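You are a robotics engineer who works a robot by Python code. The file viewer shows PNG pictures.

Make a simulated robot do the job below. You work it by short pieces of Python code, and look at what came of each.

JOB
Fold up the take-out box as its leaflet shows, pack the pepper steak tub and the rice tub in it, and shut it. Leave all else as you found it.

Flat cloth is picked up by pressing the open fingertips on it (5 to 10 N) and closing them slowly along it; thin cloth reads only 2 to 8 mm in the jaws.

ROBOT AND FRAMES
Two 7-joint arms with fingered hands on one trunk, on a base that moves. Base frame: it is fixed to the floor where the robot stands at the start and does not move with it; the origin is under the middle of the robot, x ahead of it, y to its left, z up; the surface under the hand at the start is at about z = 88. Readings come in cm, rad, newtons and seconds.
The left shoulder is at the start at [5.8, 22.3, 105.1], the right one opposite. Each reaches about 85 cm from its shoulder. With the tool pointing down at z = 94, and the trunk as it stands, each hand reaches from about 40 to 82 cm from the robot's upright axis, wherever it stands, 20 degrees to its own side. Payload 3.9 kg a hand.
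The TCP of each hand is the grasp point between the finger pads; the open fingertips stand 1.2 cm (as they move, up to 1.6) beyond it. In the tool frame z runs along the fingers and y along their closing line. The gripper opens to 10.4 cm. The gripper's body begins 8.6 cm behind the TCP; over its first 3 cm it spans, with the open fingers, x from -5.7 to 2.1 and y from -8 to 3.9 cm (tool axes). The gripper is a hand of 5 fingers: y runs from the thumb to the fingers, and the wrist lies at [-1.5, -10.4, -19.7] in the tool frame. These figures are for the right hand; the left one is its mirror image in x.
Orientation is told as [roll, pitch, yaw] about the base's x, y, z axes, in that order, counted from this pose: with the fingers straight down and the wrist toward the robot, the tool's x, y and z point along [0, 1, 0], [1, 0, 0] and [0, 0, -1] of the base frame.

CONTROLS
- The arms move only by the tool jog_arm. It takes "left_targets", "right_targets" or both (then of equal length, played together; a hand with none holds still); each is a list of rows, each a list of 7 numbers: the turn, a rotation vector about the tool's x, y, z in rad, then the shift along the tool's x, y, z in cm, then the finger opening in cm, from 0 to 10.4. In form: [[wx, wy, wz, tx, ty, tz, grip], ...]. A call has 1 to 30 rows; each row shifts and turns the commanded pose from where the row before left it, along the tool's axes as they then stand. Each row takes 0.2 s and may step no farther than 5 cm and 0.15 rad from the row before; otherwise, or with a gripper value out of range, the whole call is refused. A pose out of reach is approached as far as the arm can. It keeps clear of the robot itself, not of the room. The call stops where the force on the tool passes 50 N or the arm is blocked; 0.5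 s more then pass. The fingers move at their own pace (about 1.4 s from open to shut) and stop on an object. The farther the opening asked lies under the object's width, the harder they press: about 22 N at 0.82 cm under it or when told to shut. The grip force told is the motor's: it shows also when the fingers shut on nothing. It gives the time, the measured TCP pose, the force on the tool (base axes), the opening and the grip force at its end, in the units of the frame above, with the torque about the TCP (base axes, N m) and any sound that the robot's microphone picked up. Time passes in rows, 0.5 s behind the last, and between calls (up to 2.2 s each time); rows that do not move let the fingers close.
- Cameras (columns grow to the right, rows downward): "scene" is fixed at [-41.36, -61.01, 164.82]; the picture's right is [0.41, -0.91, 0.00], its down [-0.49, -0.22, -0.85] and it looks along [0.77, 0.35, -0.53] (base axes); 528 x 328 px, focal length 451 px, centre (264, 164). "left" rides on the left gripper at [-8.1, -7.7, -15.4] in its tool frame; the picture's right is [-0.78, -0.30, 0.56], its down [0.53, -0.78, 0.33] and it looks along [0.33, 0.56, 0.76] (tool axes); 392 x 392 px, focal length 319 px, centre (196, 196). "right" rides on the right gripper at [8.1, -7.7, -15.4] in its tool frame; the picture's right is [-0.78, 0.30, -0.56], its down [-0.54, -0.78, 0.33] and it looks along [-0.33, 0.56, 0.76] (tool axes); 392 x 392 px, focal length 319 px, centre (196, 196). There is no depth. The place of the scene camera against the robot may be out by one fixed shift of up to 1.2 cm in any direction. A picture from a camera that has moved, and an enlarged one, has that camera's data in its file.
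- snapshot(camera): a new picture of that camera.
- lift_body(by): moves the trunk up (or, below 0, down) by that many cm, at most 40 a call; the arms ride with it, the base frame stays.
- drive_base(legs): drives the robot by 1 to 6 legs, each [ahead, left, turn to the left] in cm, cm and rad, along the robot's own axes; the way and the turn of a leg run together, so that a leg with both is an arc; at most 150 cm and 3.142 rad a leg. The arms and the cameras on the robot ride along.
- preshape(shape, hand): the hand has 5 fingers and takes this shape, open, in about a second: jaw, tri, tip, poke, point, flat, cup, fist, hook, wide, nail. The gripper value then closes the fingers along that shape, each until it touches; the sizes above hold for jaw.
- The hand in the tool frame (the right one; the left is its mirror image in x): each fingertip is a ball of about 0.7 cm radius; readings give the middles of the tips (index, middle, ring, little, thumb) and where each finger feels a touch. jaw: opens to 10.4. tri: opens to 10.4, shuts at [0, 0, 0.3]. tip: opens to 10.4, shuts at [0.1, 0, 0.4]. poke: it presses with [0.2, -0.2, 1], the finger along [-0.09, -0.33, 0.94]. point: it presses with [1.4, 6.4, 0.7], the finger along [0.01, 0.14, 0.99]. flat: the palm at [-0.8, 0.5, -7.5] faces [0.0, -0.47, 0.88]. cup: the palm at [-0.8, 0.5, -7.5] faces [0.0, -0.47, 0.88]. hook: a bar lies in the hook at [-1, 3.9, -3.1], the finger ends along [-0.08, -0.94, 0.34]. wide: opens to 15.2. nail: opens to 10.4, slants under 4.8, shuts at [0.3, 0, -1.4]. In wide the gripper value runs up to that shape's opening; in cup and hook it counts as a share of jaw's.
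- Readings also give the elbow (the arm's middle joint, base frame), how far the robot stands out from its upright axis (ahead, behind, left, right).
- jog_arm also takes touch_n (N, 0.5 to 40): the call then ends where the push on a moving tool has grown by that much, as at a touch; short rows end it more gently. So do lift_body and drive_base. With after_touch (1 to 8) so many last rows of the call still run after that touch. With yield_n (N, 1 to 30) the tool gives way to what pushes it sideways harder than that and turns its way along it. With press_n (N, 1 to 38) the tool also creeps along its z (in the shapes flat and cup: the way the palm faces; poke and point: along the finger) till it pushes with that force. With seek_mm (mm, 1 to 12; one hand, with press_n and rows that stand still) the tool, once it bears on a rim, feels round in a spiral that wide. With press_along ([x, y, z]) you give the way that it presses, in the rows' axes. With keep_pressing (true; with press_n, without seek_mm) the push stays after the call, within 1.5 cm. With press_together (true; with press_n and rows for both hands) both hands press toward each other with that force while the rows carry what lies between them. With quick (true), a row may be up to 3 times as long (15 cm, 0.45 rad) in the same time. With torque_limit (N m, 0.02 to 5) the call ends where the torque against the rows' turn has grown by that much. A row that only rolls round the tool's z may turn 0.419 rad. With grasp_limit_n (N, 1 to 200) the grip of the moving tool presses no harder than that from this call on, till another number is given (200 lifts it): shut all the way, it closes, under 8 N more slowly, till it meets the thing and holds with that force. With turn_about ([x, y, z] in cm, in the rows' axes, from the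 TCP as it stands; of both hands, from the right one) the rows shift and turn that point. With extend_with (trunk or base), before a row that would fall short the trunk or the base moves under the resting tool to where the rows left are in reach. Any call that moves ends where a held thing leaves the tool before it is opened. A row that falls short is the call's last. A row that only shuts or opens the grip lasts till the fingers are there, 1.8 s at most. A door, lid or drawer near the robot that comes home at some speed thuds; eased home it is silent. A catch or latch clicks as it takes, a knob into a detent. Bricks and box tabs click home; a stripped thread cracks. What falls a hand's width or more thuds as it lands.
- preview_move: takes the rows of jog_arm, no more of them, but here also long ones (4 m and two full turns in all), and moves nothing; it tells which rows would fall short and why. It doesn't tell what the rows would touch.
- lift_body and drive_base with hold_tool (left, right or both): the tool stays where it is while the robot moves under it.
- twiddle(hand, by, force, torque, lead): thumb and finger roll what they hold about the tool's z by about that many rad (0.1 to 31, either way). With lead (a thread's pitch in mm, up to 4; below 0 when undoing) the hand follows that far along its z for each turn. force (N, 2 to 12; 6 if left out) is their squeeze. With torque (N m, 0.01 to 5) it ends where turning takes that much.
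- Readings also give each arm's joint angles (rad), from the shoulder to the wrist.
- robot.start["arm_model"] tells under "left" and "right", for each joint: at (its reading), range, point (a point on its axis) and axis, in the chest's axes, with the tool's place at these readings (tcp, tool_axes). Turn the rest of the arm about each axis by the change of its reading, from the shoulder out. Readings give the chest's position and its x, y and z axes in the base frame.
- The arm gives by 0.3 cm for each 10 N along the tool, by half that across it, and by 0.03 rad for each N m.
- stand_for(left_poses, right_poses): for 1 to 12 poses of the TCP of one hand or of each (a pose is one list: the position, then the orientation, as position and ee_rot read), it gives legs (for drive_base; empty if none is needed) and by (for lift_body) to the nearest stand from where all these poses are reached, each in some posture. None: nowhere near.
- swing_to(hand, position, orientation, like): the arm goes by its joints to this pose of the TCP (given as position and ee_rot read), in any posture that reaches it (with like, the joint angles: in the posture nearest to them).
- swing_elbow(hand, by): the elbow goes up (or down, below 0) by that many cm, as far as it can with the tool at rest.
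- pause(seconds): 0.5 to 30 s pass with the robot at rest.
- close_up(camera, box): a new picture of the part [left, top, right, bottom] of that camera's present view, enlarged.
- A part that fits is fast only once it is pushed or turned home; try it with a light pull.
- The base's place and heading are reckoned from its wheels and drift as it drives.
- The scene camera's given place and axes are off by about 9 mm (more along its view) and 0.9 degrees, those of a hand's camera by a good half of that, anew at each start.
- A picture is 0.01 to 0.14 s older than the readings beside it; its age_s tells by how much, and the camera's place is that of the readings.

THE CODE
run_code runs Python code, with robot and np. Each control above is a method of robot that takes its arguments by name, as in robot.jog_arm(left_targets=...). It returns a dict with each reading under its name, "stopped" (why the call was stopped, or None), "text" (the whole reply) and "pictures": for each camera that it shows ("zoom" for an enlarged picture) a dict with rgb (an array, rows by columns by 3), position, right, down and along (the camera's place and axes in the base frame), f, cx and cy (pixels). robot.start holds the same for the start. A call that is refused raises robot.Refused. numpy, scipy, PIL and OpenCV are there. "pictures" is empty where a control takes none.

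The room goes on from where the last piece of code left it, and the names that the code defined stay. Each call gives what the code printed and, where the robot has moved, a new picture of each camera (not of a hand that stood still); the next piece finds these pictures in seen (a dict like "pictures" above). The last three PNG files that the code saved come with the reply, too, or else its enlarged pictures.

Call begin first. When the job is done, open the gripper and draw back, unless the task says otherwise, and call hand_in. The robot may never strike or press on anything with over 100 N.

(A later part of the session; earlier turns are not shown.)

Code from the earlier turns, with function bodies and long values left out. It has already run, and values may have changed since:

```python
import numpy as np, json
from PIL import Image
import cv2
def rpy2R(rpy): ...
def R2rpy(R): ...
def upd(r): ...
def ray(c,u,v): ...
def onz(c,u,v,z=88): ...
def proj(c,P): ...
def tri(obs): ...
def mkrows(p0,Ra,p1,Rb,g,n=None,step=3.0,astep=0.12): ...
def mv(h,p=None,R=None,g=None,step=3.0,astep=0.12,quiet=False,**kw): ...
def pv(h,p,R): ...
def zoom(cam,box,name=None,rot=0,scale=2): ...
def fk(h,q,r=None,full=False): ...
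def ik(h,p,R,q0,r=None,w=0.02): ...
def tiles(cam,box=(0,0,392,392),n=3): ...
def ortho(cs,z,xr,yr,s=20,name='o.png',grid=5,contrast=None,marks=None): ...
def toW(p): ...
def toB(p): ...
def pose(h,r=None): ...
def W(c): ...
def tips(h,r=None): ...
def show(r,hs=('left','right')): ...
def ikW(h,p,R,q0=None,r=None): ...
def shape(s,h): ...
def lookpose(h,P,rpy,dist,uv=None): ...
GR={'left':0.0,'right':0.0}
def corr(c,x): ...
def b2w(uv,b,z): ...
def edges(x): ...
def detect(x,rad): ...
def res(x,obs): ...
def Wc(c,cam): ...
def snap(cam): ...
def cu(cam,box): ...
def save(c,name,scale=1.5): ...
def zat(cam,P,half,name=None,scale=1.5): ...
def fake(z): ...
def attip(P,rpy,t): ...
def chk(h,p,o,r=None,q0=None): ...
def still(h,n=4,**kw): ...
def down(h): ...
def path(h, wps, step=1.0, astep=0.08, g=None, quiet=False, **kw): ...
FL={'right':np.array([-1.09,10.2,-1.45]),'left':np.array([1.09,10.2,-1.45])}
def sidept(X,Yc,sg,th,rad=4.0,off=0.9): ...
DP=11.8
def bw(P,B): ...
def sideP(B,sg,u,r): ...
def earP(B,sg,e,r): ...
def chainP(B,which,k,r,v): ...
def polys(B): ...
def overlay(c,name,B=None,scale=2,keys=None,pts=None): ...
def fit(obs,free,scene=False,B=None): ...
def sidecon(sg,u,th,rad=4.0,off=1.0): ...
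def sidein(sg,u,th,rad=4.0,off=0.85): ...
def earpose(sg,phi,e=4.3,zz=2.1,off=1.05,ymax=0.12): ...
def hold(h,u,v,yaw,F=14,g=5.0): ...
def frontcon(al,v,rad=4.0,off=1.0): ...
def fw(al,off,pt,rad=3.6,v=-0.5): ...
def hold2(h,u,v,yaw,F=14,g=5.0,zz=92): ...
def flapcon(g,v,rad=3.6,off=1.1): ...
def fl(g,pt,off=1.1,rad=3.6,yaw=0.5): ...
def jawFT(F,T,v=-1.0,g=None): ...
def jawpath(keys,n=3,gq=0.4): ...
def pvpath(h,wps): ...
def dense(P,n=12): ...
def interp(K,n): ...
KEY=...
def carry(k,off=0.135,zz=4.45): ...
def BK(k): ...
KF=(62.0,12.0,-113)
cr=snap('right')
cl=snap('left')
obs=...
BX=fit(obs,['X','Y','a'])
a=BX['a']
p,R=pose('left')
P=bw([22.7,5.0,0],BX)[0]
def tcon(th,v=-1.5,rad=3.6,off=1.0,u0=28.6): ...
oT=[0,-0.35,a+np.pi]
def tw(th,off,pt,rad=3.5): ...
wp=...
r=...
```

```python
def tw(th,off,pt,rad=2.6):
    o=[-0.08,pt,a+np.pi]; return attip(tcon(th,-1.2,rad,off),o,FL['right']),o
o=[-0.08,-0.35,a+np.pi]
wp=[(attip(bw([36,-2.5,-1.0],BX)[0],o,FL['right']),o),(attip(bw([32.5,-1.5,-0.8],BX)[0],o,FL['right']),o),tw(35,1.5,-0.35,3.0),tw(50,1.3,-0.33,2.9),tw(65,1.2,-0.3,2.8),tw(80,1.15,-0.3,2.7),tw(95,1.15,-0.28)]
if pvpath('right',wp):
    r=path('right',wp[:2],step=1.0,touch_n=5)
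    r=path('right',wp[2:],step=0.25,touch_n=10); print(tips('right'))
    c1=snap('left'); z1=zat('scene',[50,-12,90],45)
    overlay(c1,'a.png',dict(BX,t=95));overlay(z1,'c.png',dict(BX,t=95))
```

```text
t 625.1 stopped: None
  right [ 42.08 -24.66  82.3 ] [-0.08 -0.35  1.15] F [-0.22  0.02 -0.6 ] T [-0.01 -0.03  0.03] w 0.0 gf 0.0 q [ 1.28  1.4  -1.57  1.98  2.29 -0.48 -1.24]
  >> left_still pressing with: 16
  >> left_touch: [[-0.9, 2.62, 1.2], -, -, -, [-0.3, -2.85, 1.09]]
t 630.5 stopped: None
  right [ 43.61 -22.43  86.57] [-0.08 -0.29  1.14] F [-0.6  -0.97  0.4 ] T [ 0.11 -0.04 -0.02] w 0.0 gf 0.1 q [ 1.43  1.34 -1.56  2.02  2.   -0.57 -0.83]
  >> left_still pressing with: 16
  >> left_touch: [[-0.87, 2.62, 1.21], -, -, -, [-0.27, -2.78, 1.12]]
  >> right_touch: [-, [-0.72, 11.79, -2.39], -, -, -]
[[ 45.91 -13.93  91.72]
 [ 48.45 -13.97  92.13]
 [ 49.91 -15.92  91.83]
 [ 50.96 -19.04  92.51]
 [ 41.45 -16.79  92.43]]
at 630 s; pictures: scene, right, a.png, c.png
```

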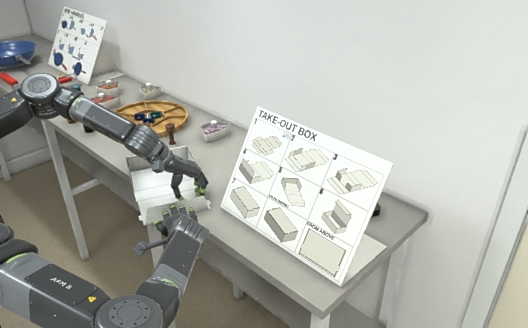

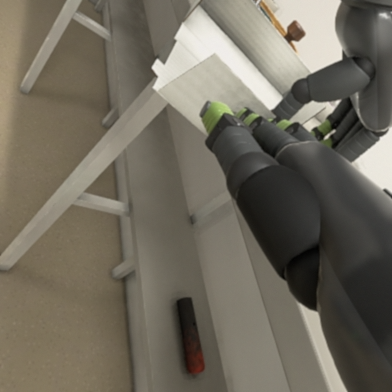

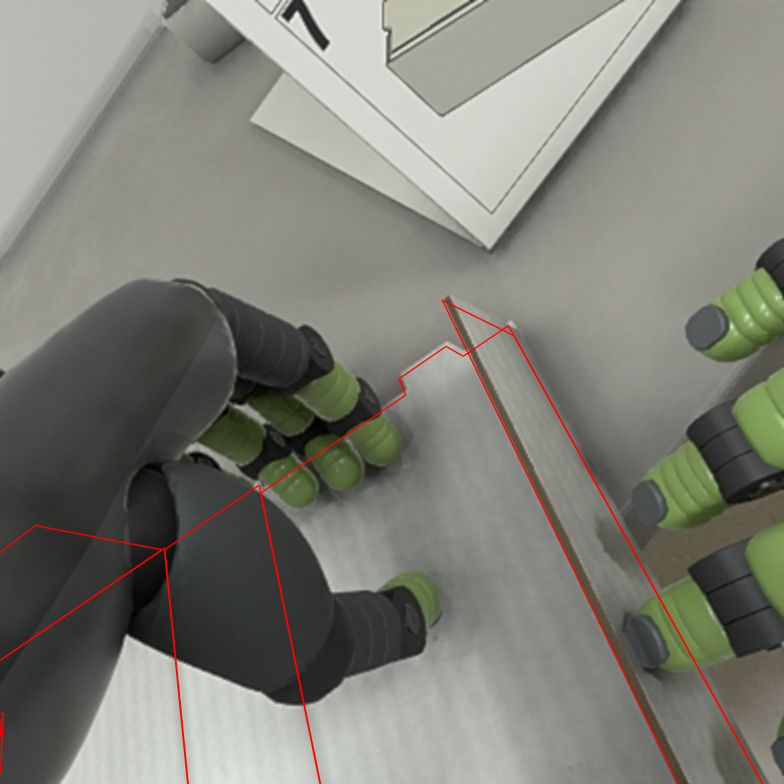

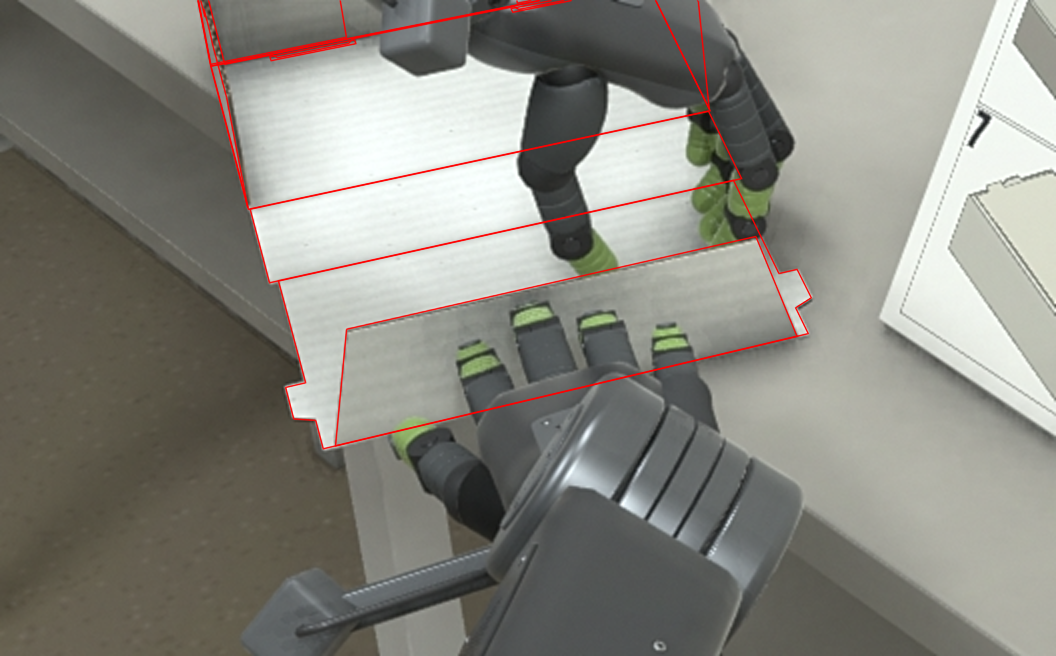

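```python
ub=np.array([np.cos(a),np.sin(a),0])
p,R=pose('right')
r=path('right',[(p-0.3*ub+[0,0,-0.6],R),(p-1.4*ub+[0,0,-1.15],R)],step=0.2,touch_n=10); print(tips('right'))
r=upd(robot.pause(seconds=3)); show(r,('right',))
c1=snap('left'); overlay(c1,'a.png',dict(BX,t=115))
```

```text
t 633.2 stopped: None
  right [ 44.28 -21.13  85.52] [-0.08 -0.29  1.14] F [-1.91 -1.47  2.  ] T [ 0.23 -0.13 -0.02] w 0.0 gf 0.2 q [ 1.42  1.29 -1.57  2.01  1.96 -0.53 -0.79]
  >> left_still pressing with: 16
  >> left_touch: [[-0.94, 2.57, 1.23], -, -, -, [-0.23, -2.81, 1.12]]
  >> right_touch: [-, [-0.85, 11.11, -1.56], -, -, -]
[[ 46.56 -12.64  90.71]
 [ 49.13 -12.85  90.44]
 [ 50.56 -14.63  90.84]
 [ 51.61 -17.75  91.51]
 [ 42.1  -15.51  91.39]]
t 636.2 stopped: None
  right [ 44.24 -21.09  85.54] [-0.08 -0.29  1.14] F [-0.08 -2.06  1.4 ] T [ 0.22 -0.05 -0.08] w 0.0 gf 0.1 q [ 1.42  1.3  -1.58  2.01  1.95 -0.53 -0.78]
  >> left_mean force: [0.08, 1.5, 16.79]
  >> left_still pressing with: 16
  >> left_touch: [[-0.87, 2.59, 1.17], -, -, -, [-0.31, -2.82, 1.13]]
  >> right_mean force: [-0.91, -1.73, 1.28]
  >> right_touch: [-, [-0.82, 11.24, -1.71], -, -, -]
at 636 s; pictures: scene, right, a.png
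```

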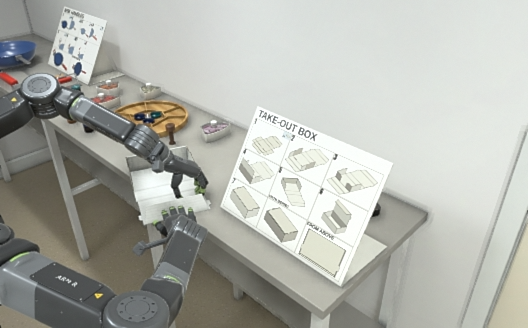

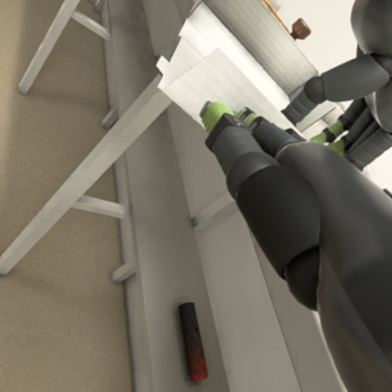

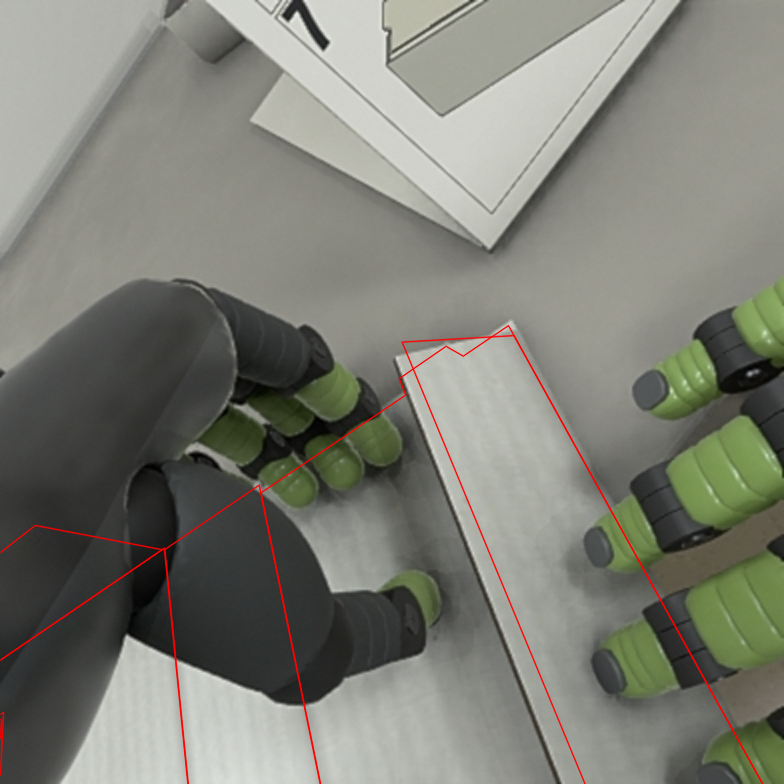

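```python
p,R=pose('right')
r=path('right',[(p+2.0*ub+[0,0,0.3],R),(p+6*ub+[-1,0,0],R)],step=0.6)
c2=snap('left'); z2=zat('scene',[50,-12,90],45)
overlay(c2,'b.png',dict(BX,t=90));overlay(z2,'c.png',dict(BX,t=90))
```

```text
t 639.7 stopped: None
  right [ 40.92 -26.39  85.32] [-0.08 -0.28  1.14] F [0.99 0.48 0.5 ] T [-0.01  0.03  0.  ] w 0.0 gf 0.2 q [ 1.34  1.48 -1.52  2.03  2.15 -0.6  -1.05]
  >> left_still pressing with: 16
  >> left_touch: [[-0.93, 2.54, 1.17], -, -, -, [-0.3, -2.78, 1.02]]
at 640 s; pictures: scene, right, b.png, c.png
```

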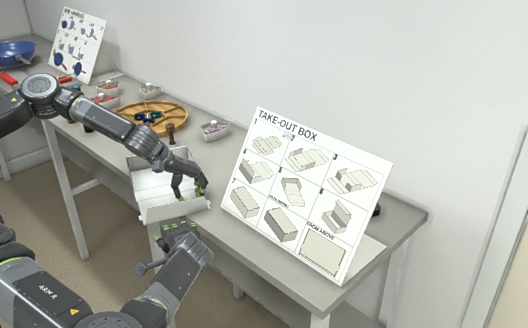

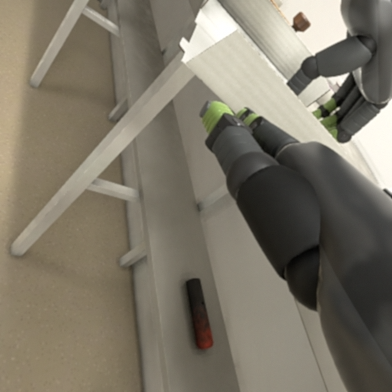

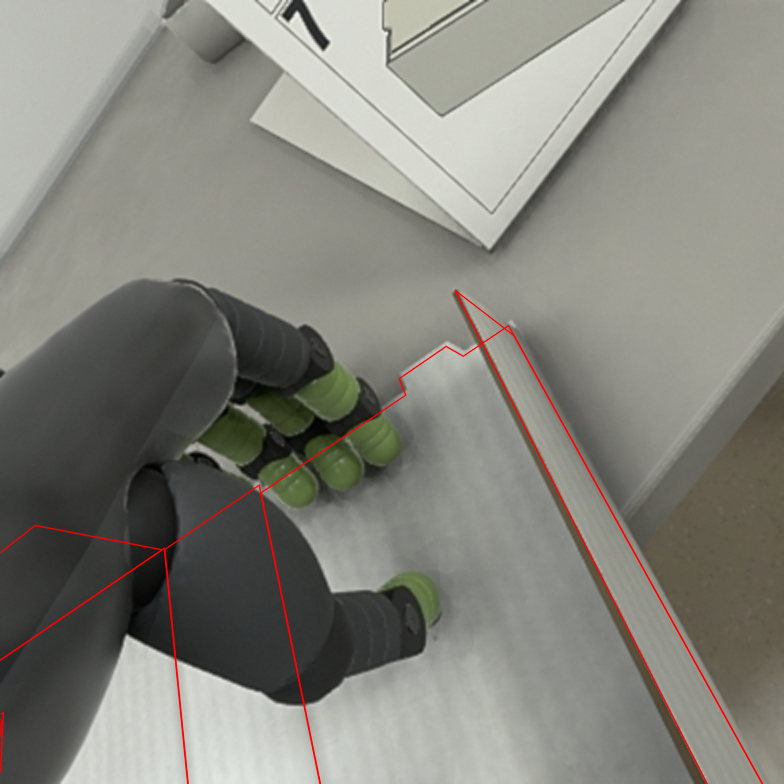

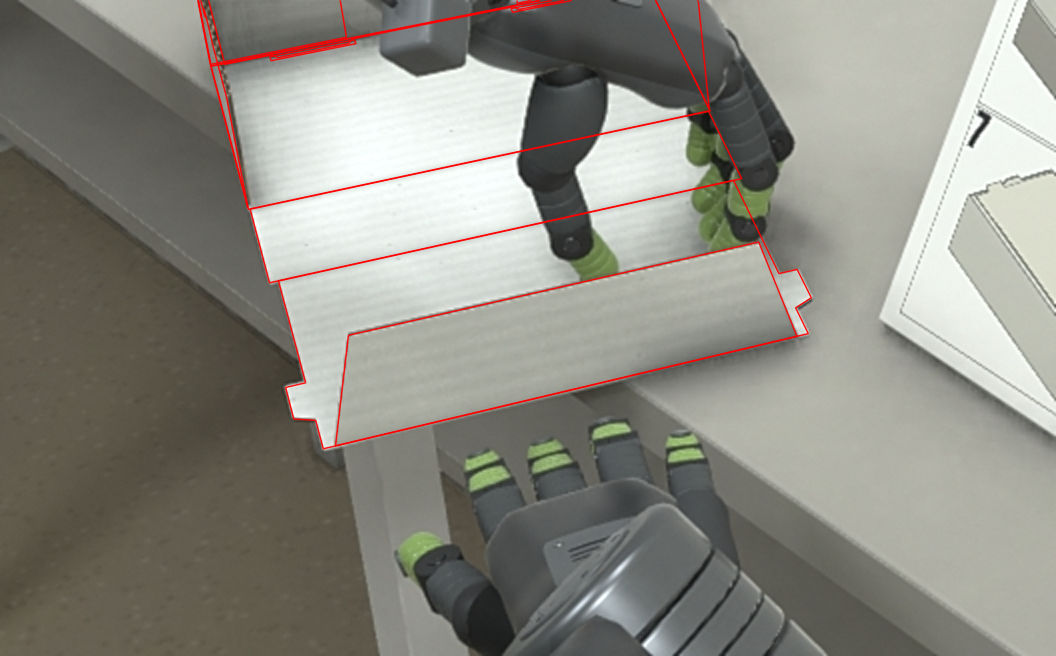

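```python
BX['t']=90
p,R=pose('left'); r=mv('left',p+[0,1,9],quiet=True)
P=bw([5.5,-0.5,0],BX)[0]
r=mv('left',[P[0],P[1],98],[0,0,a+0.45],g=3.0,quiet=True)
r=path('left',[([P[0],P[1],90.2],[0,0,a+0.45])],step=1,touch_n=4)
hold2('left',5.5,-0.5,a+0.45,F=20,g=3.0,zz=90.3)
def bk(th,off,pt,yaw,rad=3.3,v=-7.0):
    o=[0,pt,yaw]; return attip(tcon(th,v,rad,off,u0=DP),o,FL['right']),o
o1=[0,-0.2,0.7];o2=[0,-0.35,0.7]
wp=[(attip([44,-20,89],o1,FL['right']),o1),(attip([45,-20,81],o1,FL['right']),o1),(attip([46,-10,81],o2,FL['right']),o2),bk(0,5.0,-0.55,0.8)]
if pvpath('right',wp): r=path('right',wp,step=1.5,touch_n=5); print(tips('right'))
overlay(snap('left'),'a.png');overlay(zat('scene',[54,-3,92],50),'b.png')
```

```text
t 646.9 stopped: None
  left [58.98  7.41 90.44] [-0.01  0.   -1.55] F [ 0.07 -0.19  0.3 ] T [-0.01 -0.01 -0.04] w 2.8 gf 0.1 q [ 1.63  0.44 -1.51  1.07  2.05 -1.22 -1.  ]
t 651.9 stopped: None
  left [59.08  7.23 89.41] [ 0.   -0.   -1.55] F [ 0.15  1.02 19.1 ] T [0.29 0.08 0.03] w 3.17 gf 0.1 q [ 1.6   0.43 -1.5   1.06  2.03 -1.2  -1.02]
  >> left_mean force: [0.09, 0.64, 16.05]
  >> left_still pressing with: 20
  >> left_touch: [[-1.03, 2.2, 1.21], [0.69, 2.0, 1.14], -, -, [-0.39, -2.62, 1.19]]
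  >> right_mean force: [-0.03, 0.15, 0.09]
[[58.52  5.12 89.05]
 [60.15  4.99 89.08]
 [61.91  5.02 89.46]
 [63.4   4.82 90.61]
 [59.05  9.58 89.14]]
t 666.9 stopped: None
  right [42.73 -3.63 76.33] [ 0.   -0.55  0.79] F [ 0.16 -0.15 -0.3 ] T [ 0.03  0.01 -0.01] w 0.0 gf 0.0 q [ 0.79  0.86 -1.37  2.09 -0.14 -0.47  1.1 ]
  >> left_still pressing with: 20
  >> left_touch: [[-1.06, 2.22, 1.17], -, -, -, [-0.42, -2.57, 1.19]]
[[46.76  2.24 83.64]
 [49.13  1.45 82.89]
 [49.95 -0.88 83.41]
 [49.95 -4.24 83.29]
 [41.6   0.84 83.36]]
at 667 s; pictures: scene, right, left, a.png, b.png
```

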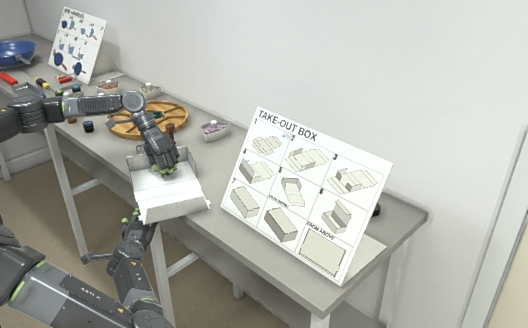

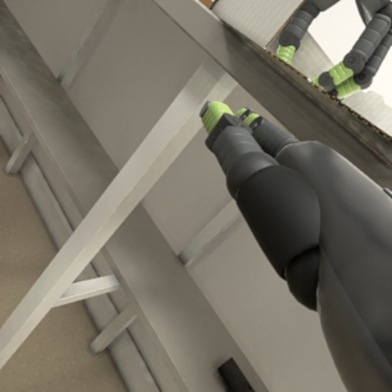

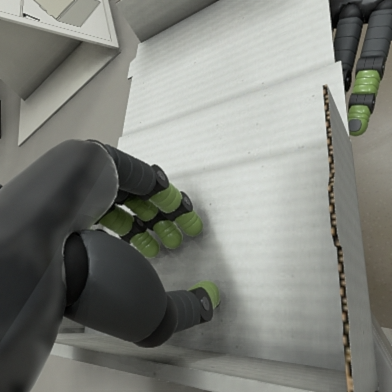

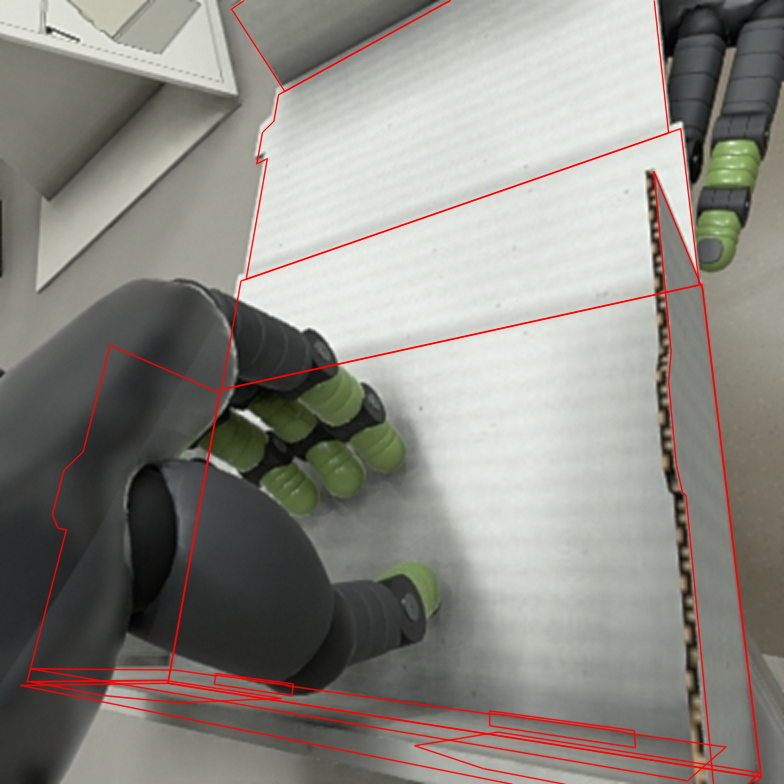

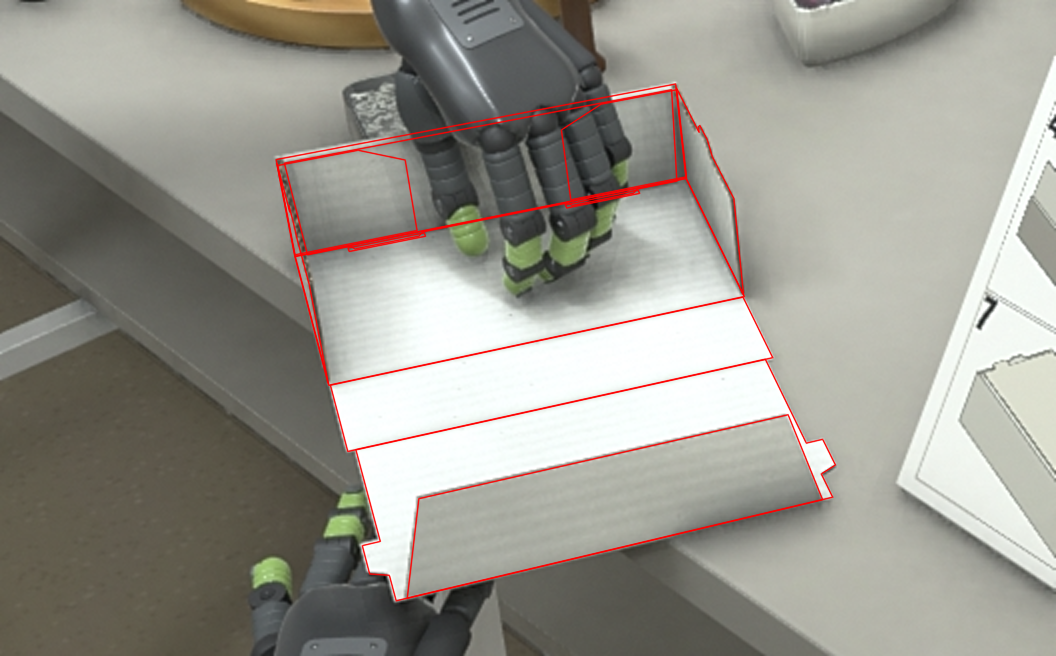

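```python
wp=[bk(0,3.0,-0.55,0.8,v=-7.3),bk(10,2.2,-0.53,0.8,v=-7.3),bk(22,1.7,-0.5,0.8,v=-7.3),bk(35,1.4,-0.45,0.8,v=-7.3),bk(50,1.2,-0.4,0.85,v=-7.0)]
if pvpath('right',wp): r=path('right',wp,step=0.3,touch_n=10); print(tips('right'))
overlay(snap('left'),'a.png',dict(BX,b=50));overlay(zat('scene',[54,-3,94],50),'b.png',dict(BX,b=50))
```

```text
t 674.3 stopped: None
  right [42.71 -4.24 84.8 ] [-0.   -0.4   0.86] F [-1.23 -1.   -2.1 ] T [-0.07  0.02  0.03] w 9.62 gf 0.0 q [ 1.24  0.91 -1.54  2.24  0.44 -0.64  0.88]
  >> left_still pressing with: 20
  >> left_touch: [[-1.01, 2.15, 1.17], -, -, -, [-0.37, -2.51, 1.17]]
  >> right_touch: [[1.46, 10.51, -2.52], -, -, -, -]
[[47.01  2.52 90.92]
 [49.28  1.69 89.98]
 [50.38 -0.3  90.33]
 [50.54 -3.68 91.07]
 [41.93  0.93 91.39]]
at 674 s; pictures: scene, right, a.png, b.png
```

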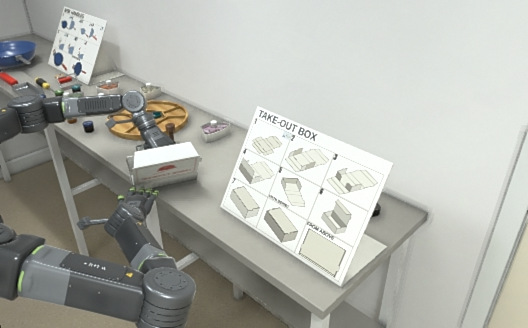

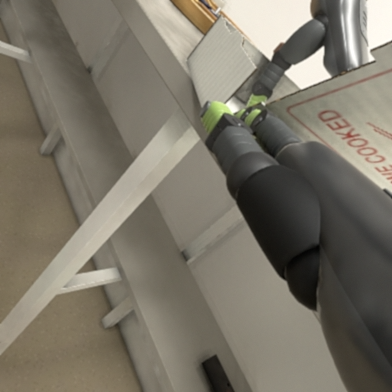

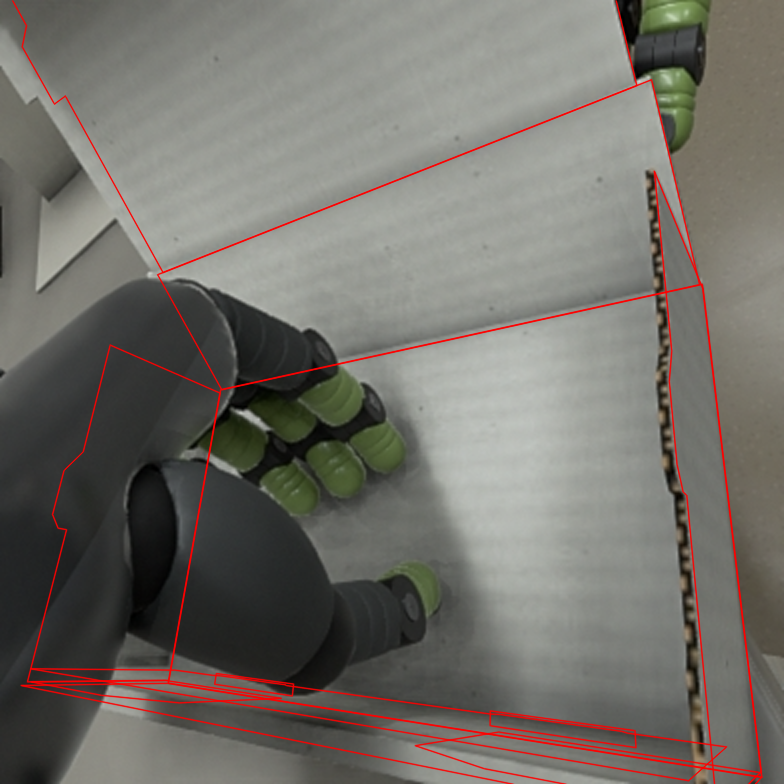

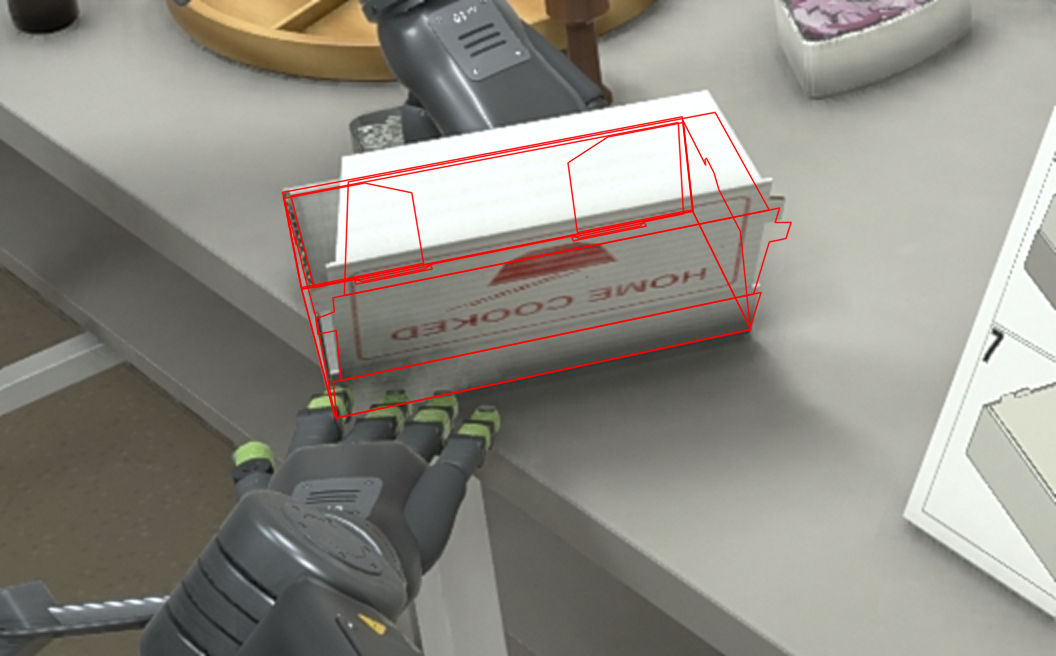

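```python
wp=[bk(58,1.2,-0.37,0.95,v=-5.5),bk(68,1.2,-0.33,1.05,v=-4),bk(78,1.2,-0.3,1.1,v=-3)]
if pvpath('right',wp): r=path('right',wp,step=0.3,touch_n=8); print(tips('right'))
z1=zat('scene',[54,-3,96],50); overlay(z1,'b.png',dict(BX,b=78)); overlay(snap('left'),'a.png',dict(BX,b=78))
```

```text
t 679.5 stopped: None
  right [48.26 -6.66 86.58] [ 0.01 -0.3   1.1 ] F [-1.41 -1.92 -0.5 ] T [-0.01 -0.03  0.01] w 9.62 gf 0.0 q [ 1.81  0.83 -2.02  1.92  1.67 -0.27 -0.14]
  >> left_still pressing with: 20
  >> left_touch: [[-0.99, 2.2, 1.13], -, -, -, [-0.38, -2.57, 1.25]]
  >> right_touch: [-, [-0.69, 11.47, -1.94], -, -, -]
[[51.    1.45 91.72]
 [53.56  1.5  91.69]
 [54.98 -0.48 91.22]
 [56.03 -3.64 92.18]
 [46.57 -1.29 92.83]]
at 679 s; pictures: scene, right, b.png, a.png
```

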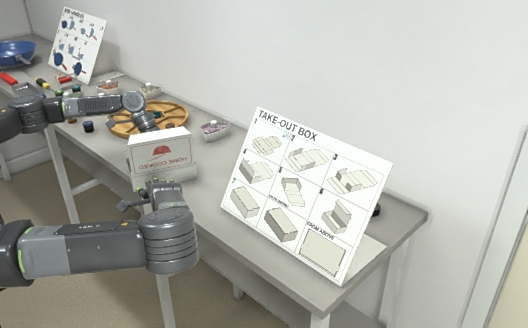

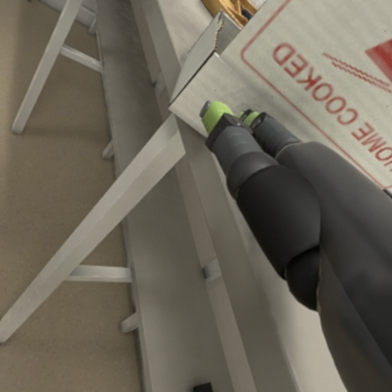

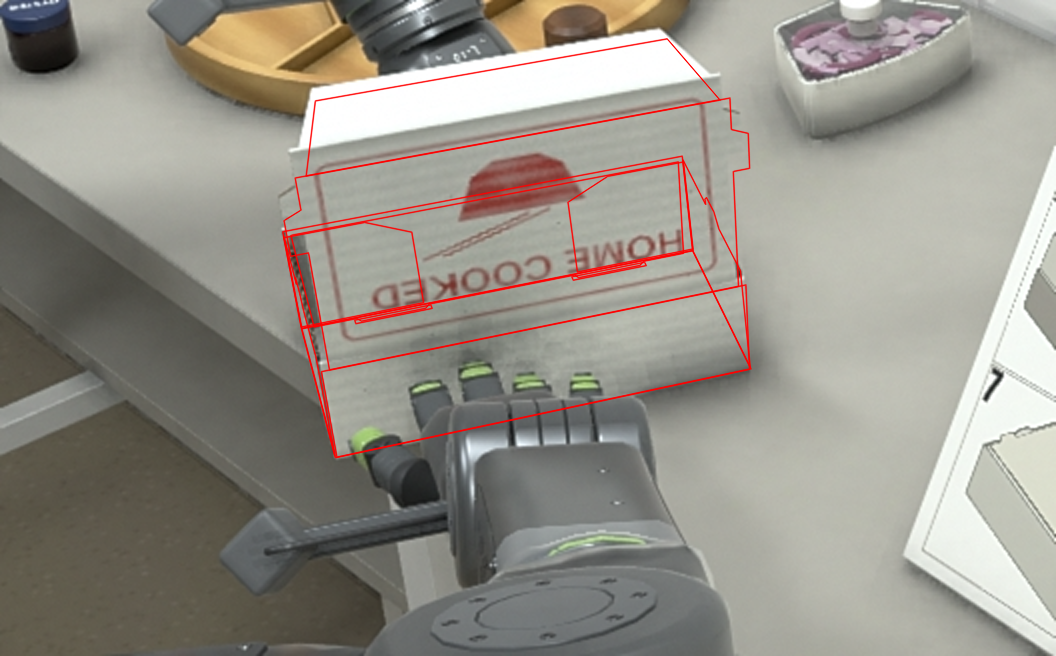

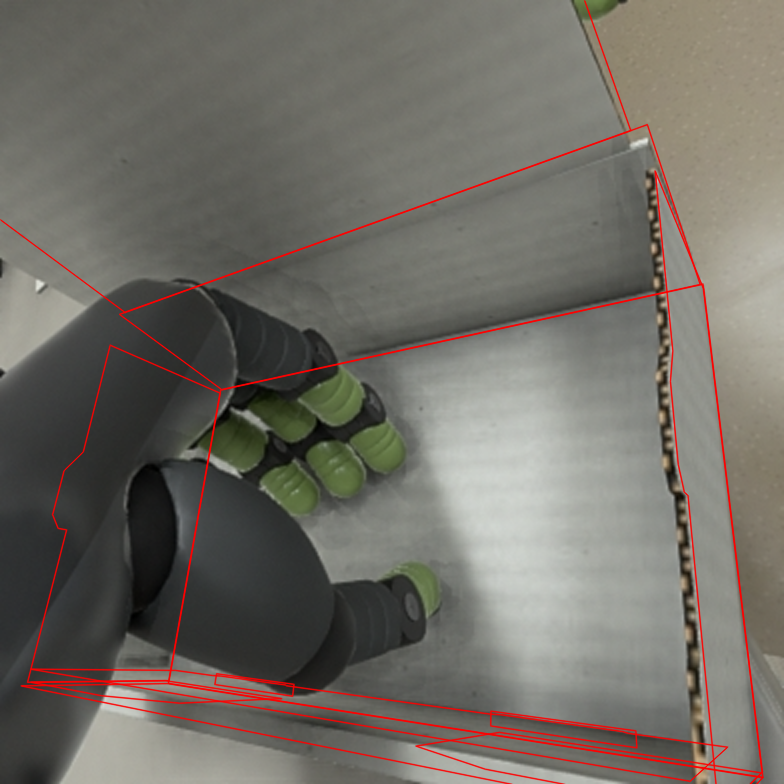

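```python
p,R=pose('right')
r=path('right',[(p-0.6*ub,R)],step=0.1,touch_n=3.5)
r=upd(robot.pause(seconds=10)); show(r,('right',))
overlay(snap('left'),'a.png',dict(BX,b=90))
r=path('right',[(p+2*ub,R),(p+8*ub+[-2,0,0],R),(p+12*ub+[-3,-4,6],rpy2R([0,-0.1,0.9]))],step=1.0)
z1=zat('scene',[54,-3,96],50); overlay(z1,'b.png',dict(BX,b=67))
```

```text
t 681.2 stopped: None
  right [48.51 -6.31 86.6 ] [ 0.01 -0.3   1.1 ] F [-0.14 -0.48 -0.8 ] T [ 0.01 -0.01 -0.01] w 9.62 gf 0.1 q [ 1.81  0.81 -2.02  1.91  1.66 -0.27 -0.12]
  >> left_still pressing with: 20
  >> left_touch: [[-1.0, 2.23, 1.23], -, -, -, [-0.39, -2.65, 1.19]]
  >> right_touch: [-, [-0.65, 11.4, -2.28], -, -, -]
  >> heard: click, click
t 691.2 stopped: None
  right [48.51 -6.31 86.6 ] [ 0.01 -0.3   1.1 ] F [ 0.04 -0.95 -0.1 ] T [-0.01  0.02 -0.01] w 9.62 gf 0.0 q [ 1.81  0.81 -2.02  1.91  1.66 -0.27 -0.12]
  >> left_mean force: [-0.16, 1.14, 19.66]
  >> left_still pressing with: 20
  >> left_touch: [[-0.95, 2.16, 1.2], -, -, -, [-0.43, -2.59, 1.24]]
  >> right_mean force: [-1.47, -1.41, 0.29]
  >> right_touch: [-, [-0.55, 11.42, -1.98], -, -, -]
t 696.2 stopped: None
  right [ 40.33 -21.39  92.61] [-0.  -0.1  0.9] F [-0.63 -0.02  0.1 ] T [ 0.    0.   -0.02] w 9.62 gf 0.0 q [ 2.04  1.34 -1.96  2.24  1.63 -0.75 -0.03]
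  >> left_still pressing with: 20
  >> left_touch: [[-1.03, 2.26, 1.25], -, -, -, [-0.43, -2.55, 1.23]]
at 696 s; pictures: scene, right, a.png, b.png
```

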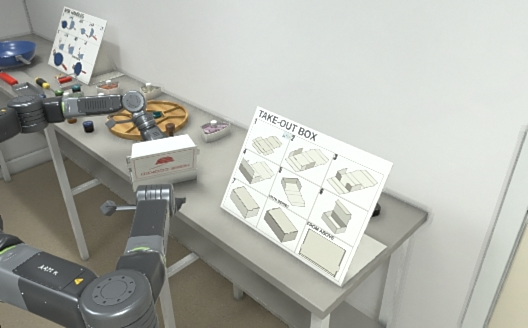

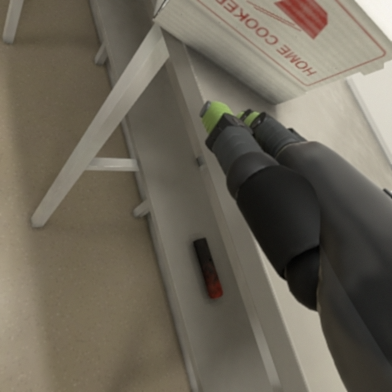

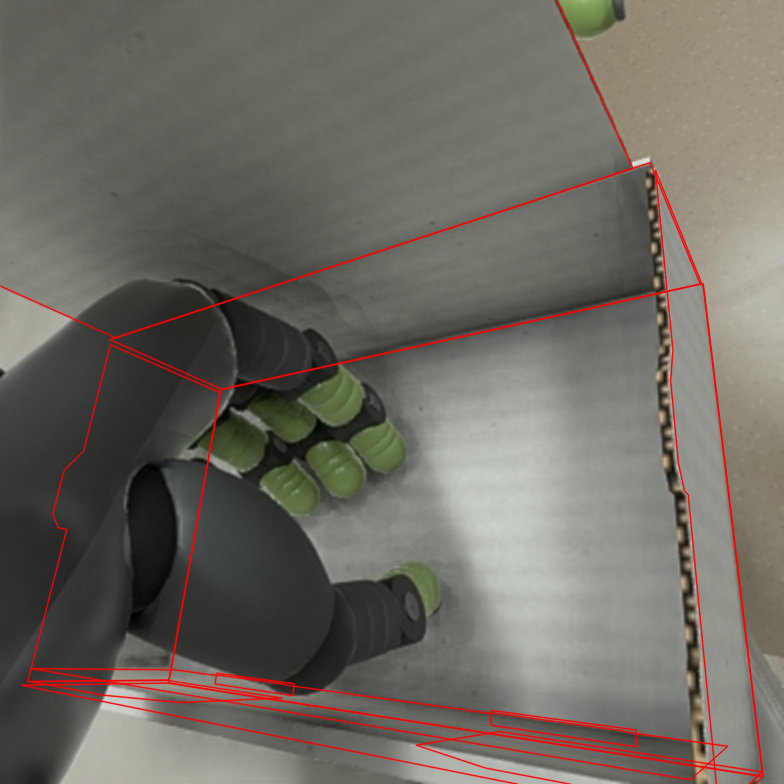

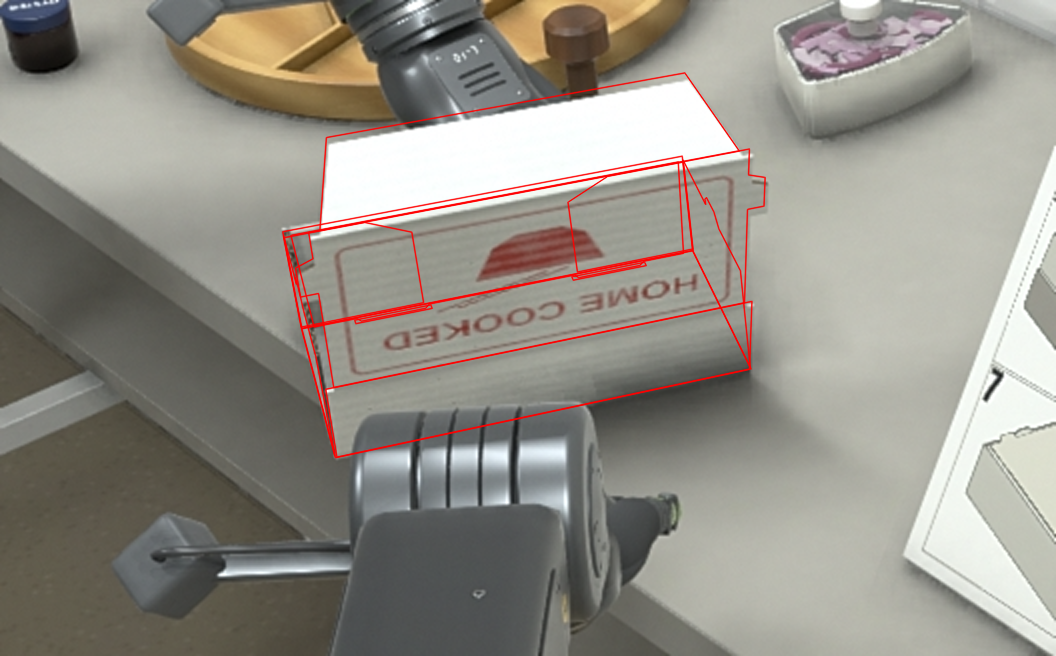

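```python
BX['b']=66.5
r=mv('right',[42,-30,108],[0,0,0.7],quiet=True); shape('jaw','right')
o=[0.1,0.25,0.8]; r=mv('right',[46,-28,119],o,g=2.0,quiet=True)
p,R=pose('left'); r=path('left',[(p+[0,0.5,7],R)],step=1,touch_n=25,quiet=True)
Pk,ok=carry((BX['X'],BX['Y'],np.degrees(BX['a'])),zz=3.4)
wp=[(Pk+[0,0,5.5],ok,2.8),(Pk,ok)]
if pvpath('left',wp):
    r=path('left',wp,step=1.0,touch_n=4)
    GR['left']=0.0; r=still('left',5); show(r,('left',))
overlay(snap('right'),'a.png')
```

```text
jaw right 9.75 [[0.61, 5.99, 0.25], [-1.12, 6.4, 0.35], [-2.77, 6.45, -0.08], [-4.56, 6.07, -2.19], [0.89, -5.19, 0.47]]
t 709.1 stopped: None
  left [58.4  13.12 91.4 ] [-0.   -0.01 -2.13] F [0.64 0.56 0.4 ] T [-0.01 -0.01 -0.03] w 2.69 gf 0.1 q [ 1.63  0.29 -1.43  0.64  2.09 -1.74 -1.71]
t 711.5 stopped: None
  left [58.38 13.07 91.42] [-0.   -0.01 -2.13] F [-0.97  0.6   0.5 ] T [ 0.01 -0.01  0.01] w 0.07 gf 22.2 q [ 1.63  0.29 -1.43  0.64  2.09 -1.74 -1.71]
  >> left_mean force: [-0.02, 0.03, 0.17]
  >> left_touch: [[-1.14, 0.4, 0.45], [0.9, 0.13, 0.26], [2.87, -0.07, 0.01], -, [-0.06, -0.42, 0.32]]
  >> right_mean force: [0.02, 0.04, 0.09]
at 712 s; pictures: scene, right, left, a.png
```

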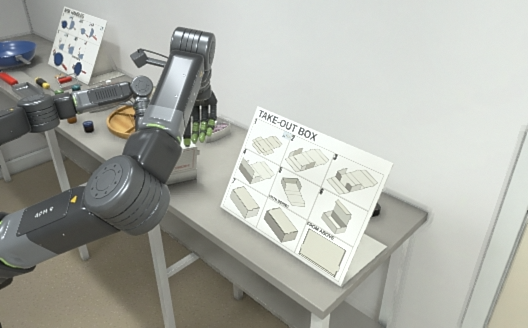

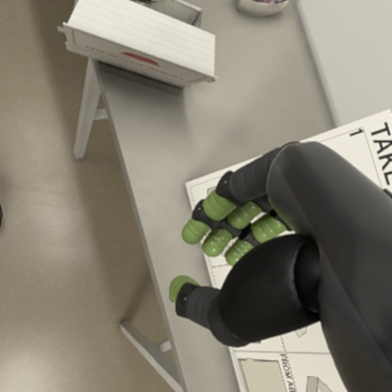

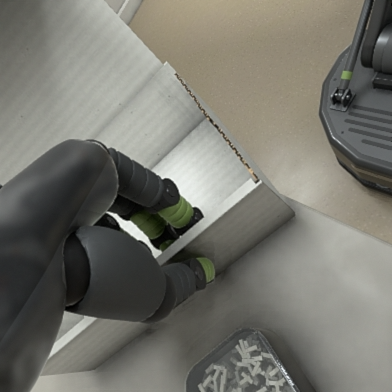

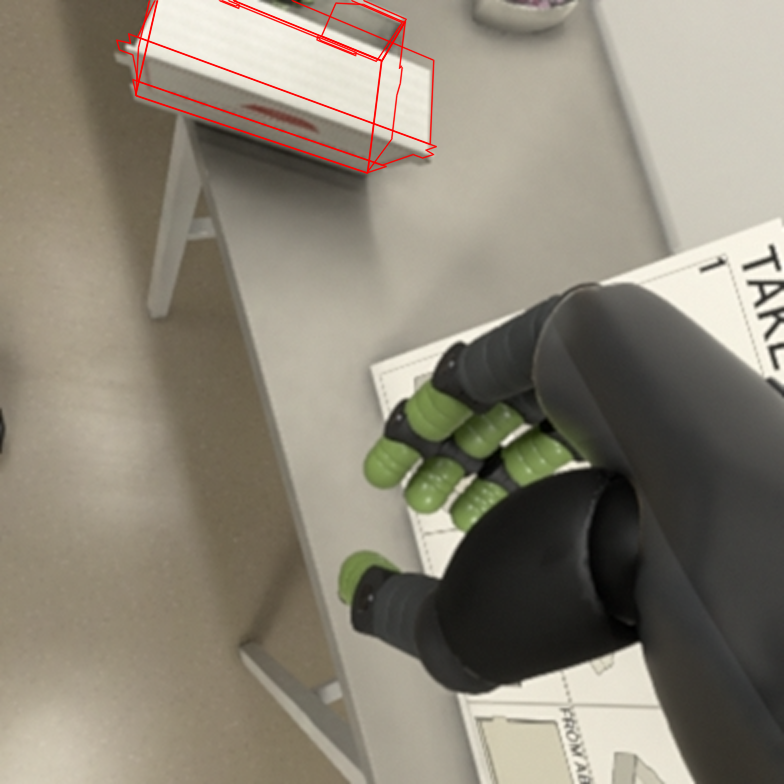

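```python
K0=(BX['X'],BX['Y'],np.degrees(BX['a']))
KB=[K0,(60,9,-100),(57,6,-75),(54,3.5,-50),(51.5,1.5,-25),(49.5,0,0)]
wp=[carry(k,zz=4.1) for k in KB]
if pvpath('left',wp):
    r=path('left',wp,step=0.7,astep=0.045,touch_n=6)
    r=path('left',[carry(KB[-1],zz=3.3)],step=0.15,touch_n=2.5)
    GR['left']=3.0; r=still('left',4); show(r,('left',))
    p,R=pose('left'); r=path('left',[(p+[0,0,6],R)],step=1,touch_n=4)
    BX=dict(BK(KB[-1]))
    cr=snap('right');overlay(cr,'a.png');cl=snap('left');overlay(cl,'b.png')
```

```text
t 723.0 stopped: None
  left [49.95 -3.65 92.4 ] [ 0.01 -0.   -0.14] F [-0.23  0.34 -0.9 ] T [0.04 0.   0.03] w 0.05 gf 21.8 q [ 1.88  0.27 -1.77  1.8   1.07 -1.31  1.52]
  >> left_touch: [[-1.03, 0.42, 0.46], [0.99, 0.08, 0.27], [2.6, -0.07, -0.07], [4.23, -0.21, -1.14], [-0.18, -0.36, 0.33]]
t 725.2 stopped: stopped in row 7 (left hand): the force on the tool changed by as much as was asked; the commanded pose now lies on the row's line, as far along as the tool got
  left [49.99 -3.43 91.23] [ 0.    0.   -0.13] F [ 1.11 -0.12  0.8 ] T [ 0.05 -0.04  0.02] w 0.0 gf 21.7 q [ 1.86  0.27 -1.77  1.8   1.06 -1.31  1.53]
  >> left_touch: [[-1.11, 0.34, 0.37], [1.04, 0.09, 0.28], [2.67, -0.07, 0.05], [4.12, -0.22, -1.2], [-0.45, -0.46, 0.34]]
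t 727.2 stopped: None
  left [49.96 -3.39 91.26] [ 0.    0.   -0.13] F [ 0.01 -0.32  0.2 ] T [-0.05 -0.01  0.  ] w 3.05 gf 0.0 q [ 1.86  0.27 -1.77  1.81  1.06 -1.3   1.53]
  >> left_mean force: [0.1, 0.03, 0.28]
  >> right_mean force: [0.02, 0.01, -0.13]
t 730.1 stopped: None
  left [49.7  -3.34 97.35] [ 0.    0.   -0.13] F [ 0.11 -0.28  0.2 ] T [-0.01  0.01 -0.02] w 3.05 gf 0.1 q [ 1.94  0.29 -1.68  1.79  1.18 -1.37  1.45]
at 730 s; pictures: scene, left, a.png, b.png
```

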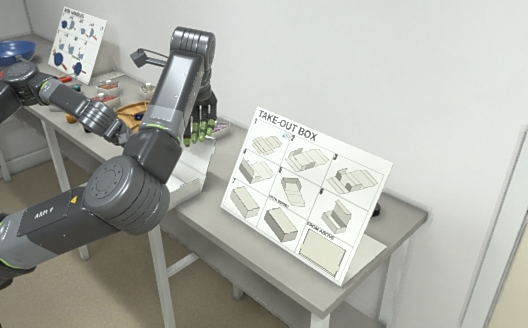

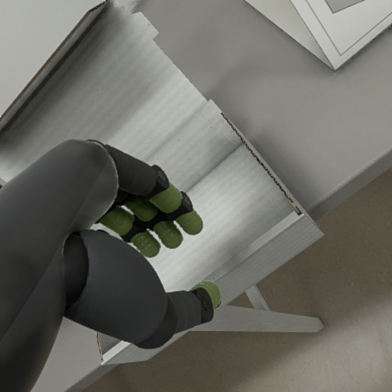

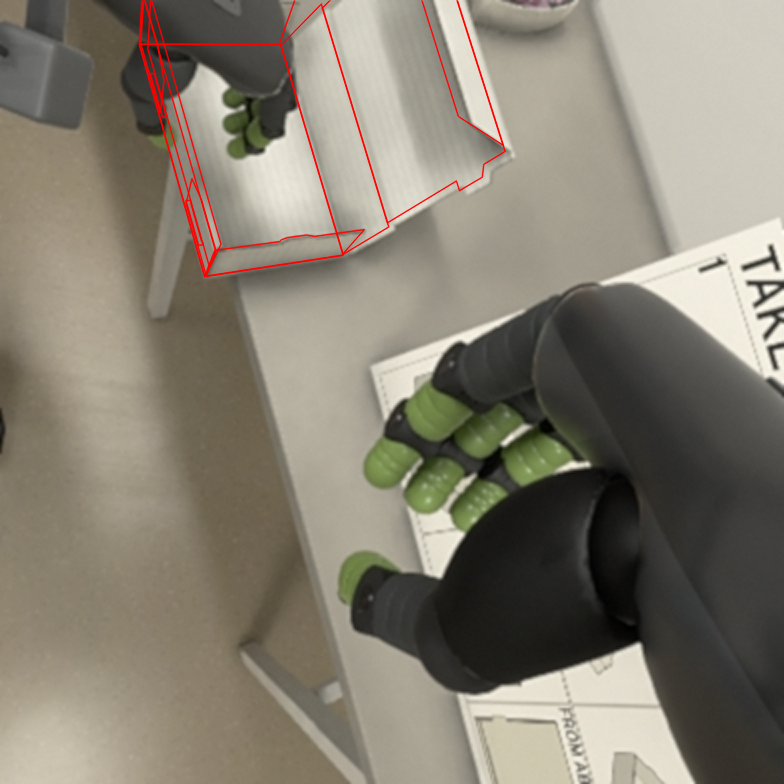

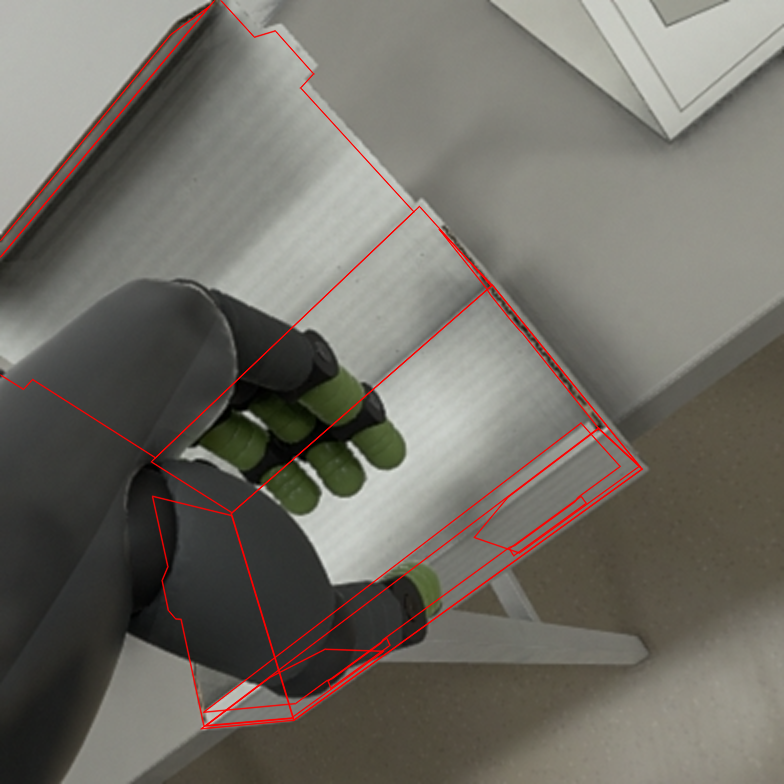

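```python
p,R=pose('left'); r=mv('left',p+[-3,3,5],quiet=True)
o=[0,0.25,-0.4]; p=lookpose('left',[62.5,20.5,90],o,34,(260,130)); print(p)
r=mv('left',p,o,g=10.4)
wp=[([44,-26,104],[0,0,0.7],2.0),([41,-16,93],[0,-0.15,0.7],2.0),([41,-16,81],[0,-0.3,0.65]),([41,-12,77],[0,-0.7,0.5]),([42,-11,77],[0,-1.1,0.5])]
def tabview(name):
    ims=[]
    for v in (5.3,-5.3):
        acc=[zat('right',bw([0.4,v,0],BX)[0],24)['rgb'].astype(float) for i in range(5)]
        im=np.mean(acc,0); im=np.clip((im/120)**0.6*255,0,255).astype(np.uint8)
        ims.append(cv2.resize(im,None,fx=2,fy=2,interpolation=cv2.INTER_CUBIC)[150:650])
    Image.fromarray(np.vstack(ims)).save(name)
if pvpath('right',wp):
    r=path('right',wp,step=2.5,astep=0.1)
    tabview('a.png')
RZ1=zat('left',[62.5,20.5,90],55,'b.png',2)
```

```text
[ 54.85  30.13 103.85]
t 734.6 stopped: None
  left [ 55.18  30.41 103.62] [-0.01  0.25 -0.4 ] F [ 0.01 -0.32  0.3 ] T [-0.01  0.01 -0.01] w 9.9 gf 0.1 q [ 1.97  0.92 -1.55  1.43  1.67 -1.45  0.14]
t 741.5 stopped: None
  right [ 42.01 -11.04  77.05] [-0.  -1.1  0.5] F [ 0.48 -0.14 -0.2 ] T [0.04 0.01 0.  ] w 2.22 gf 0.0 q [ 0.66  0.94 -1.63  1.95 -1.58 -1.02  2.32]
at 741 s; pictures: scene, right, left, a.png, b.png
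```

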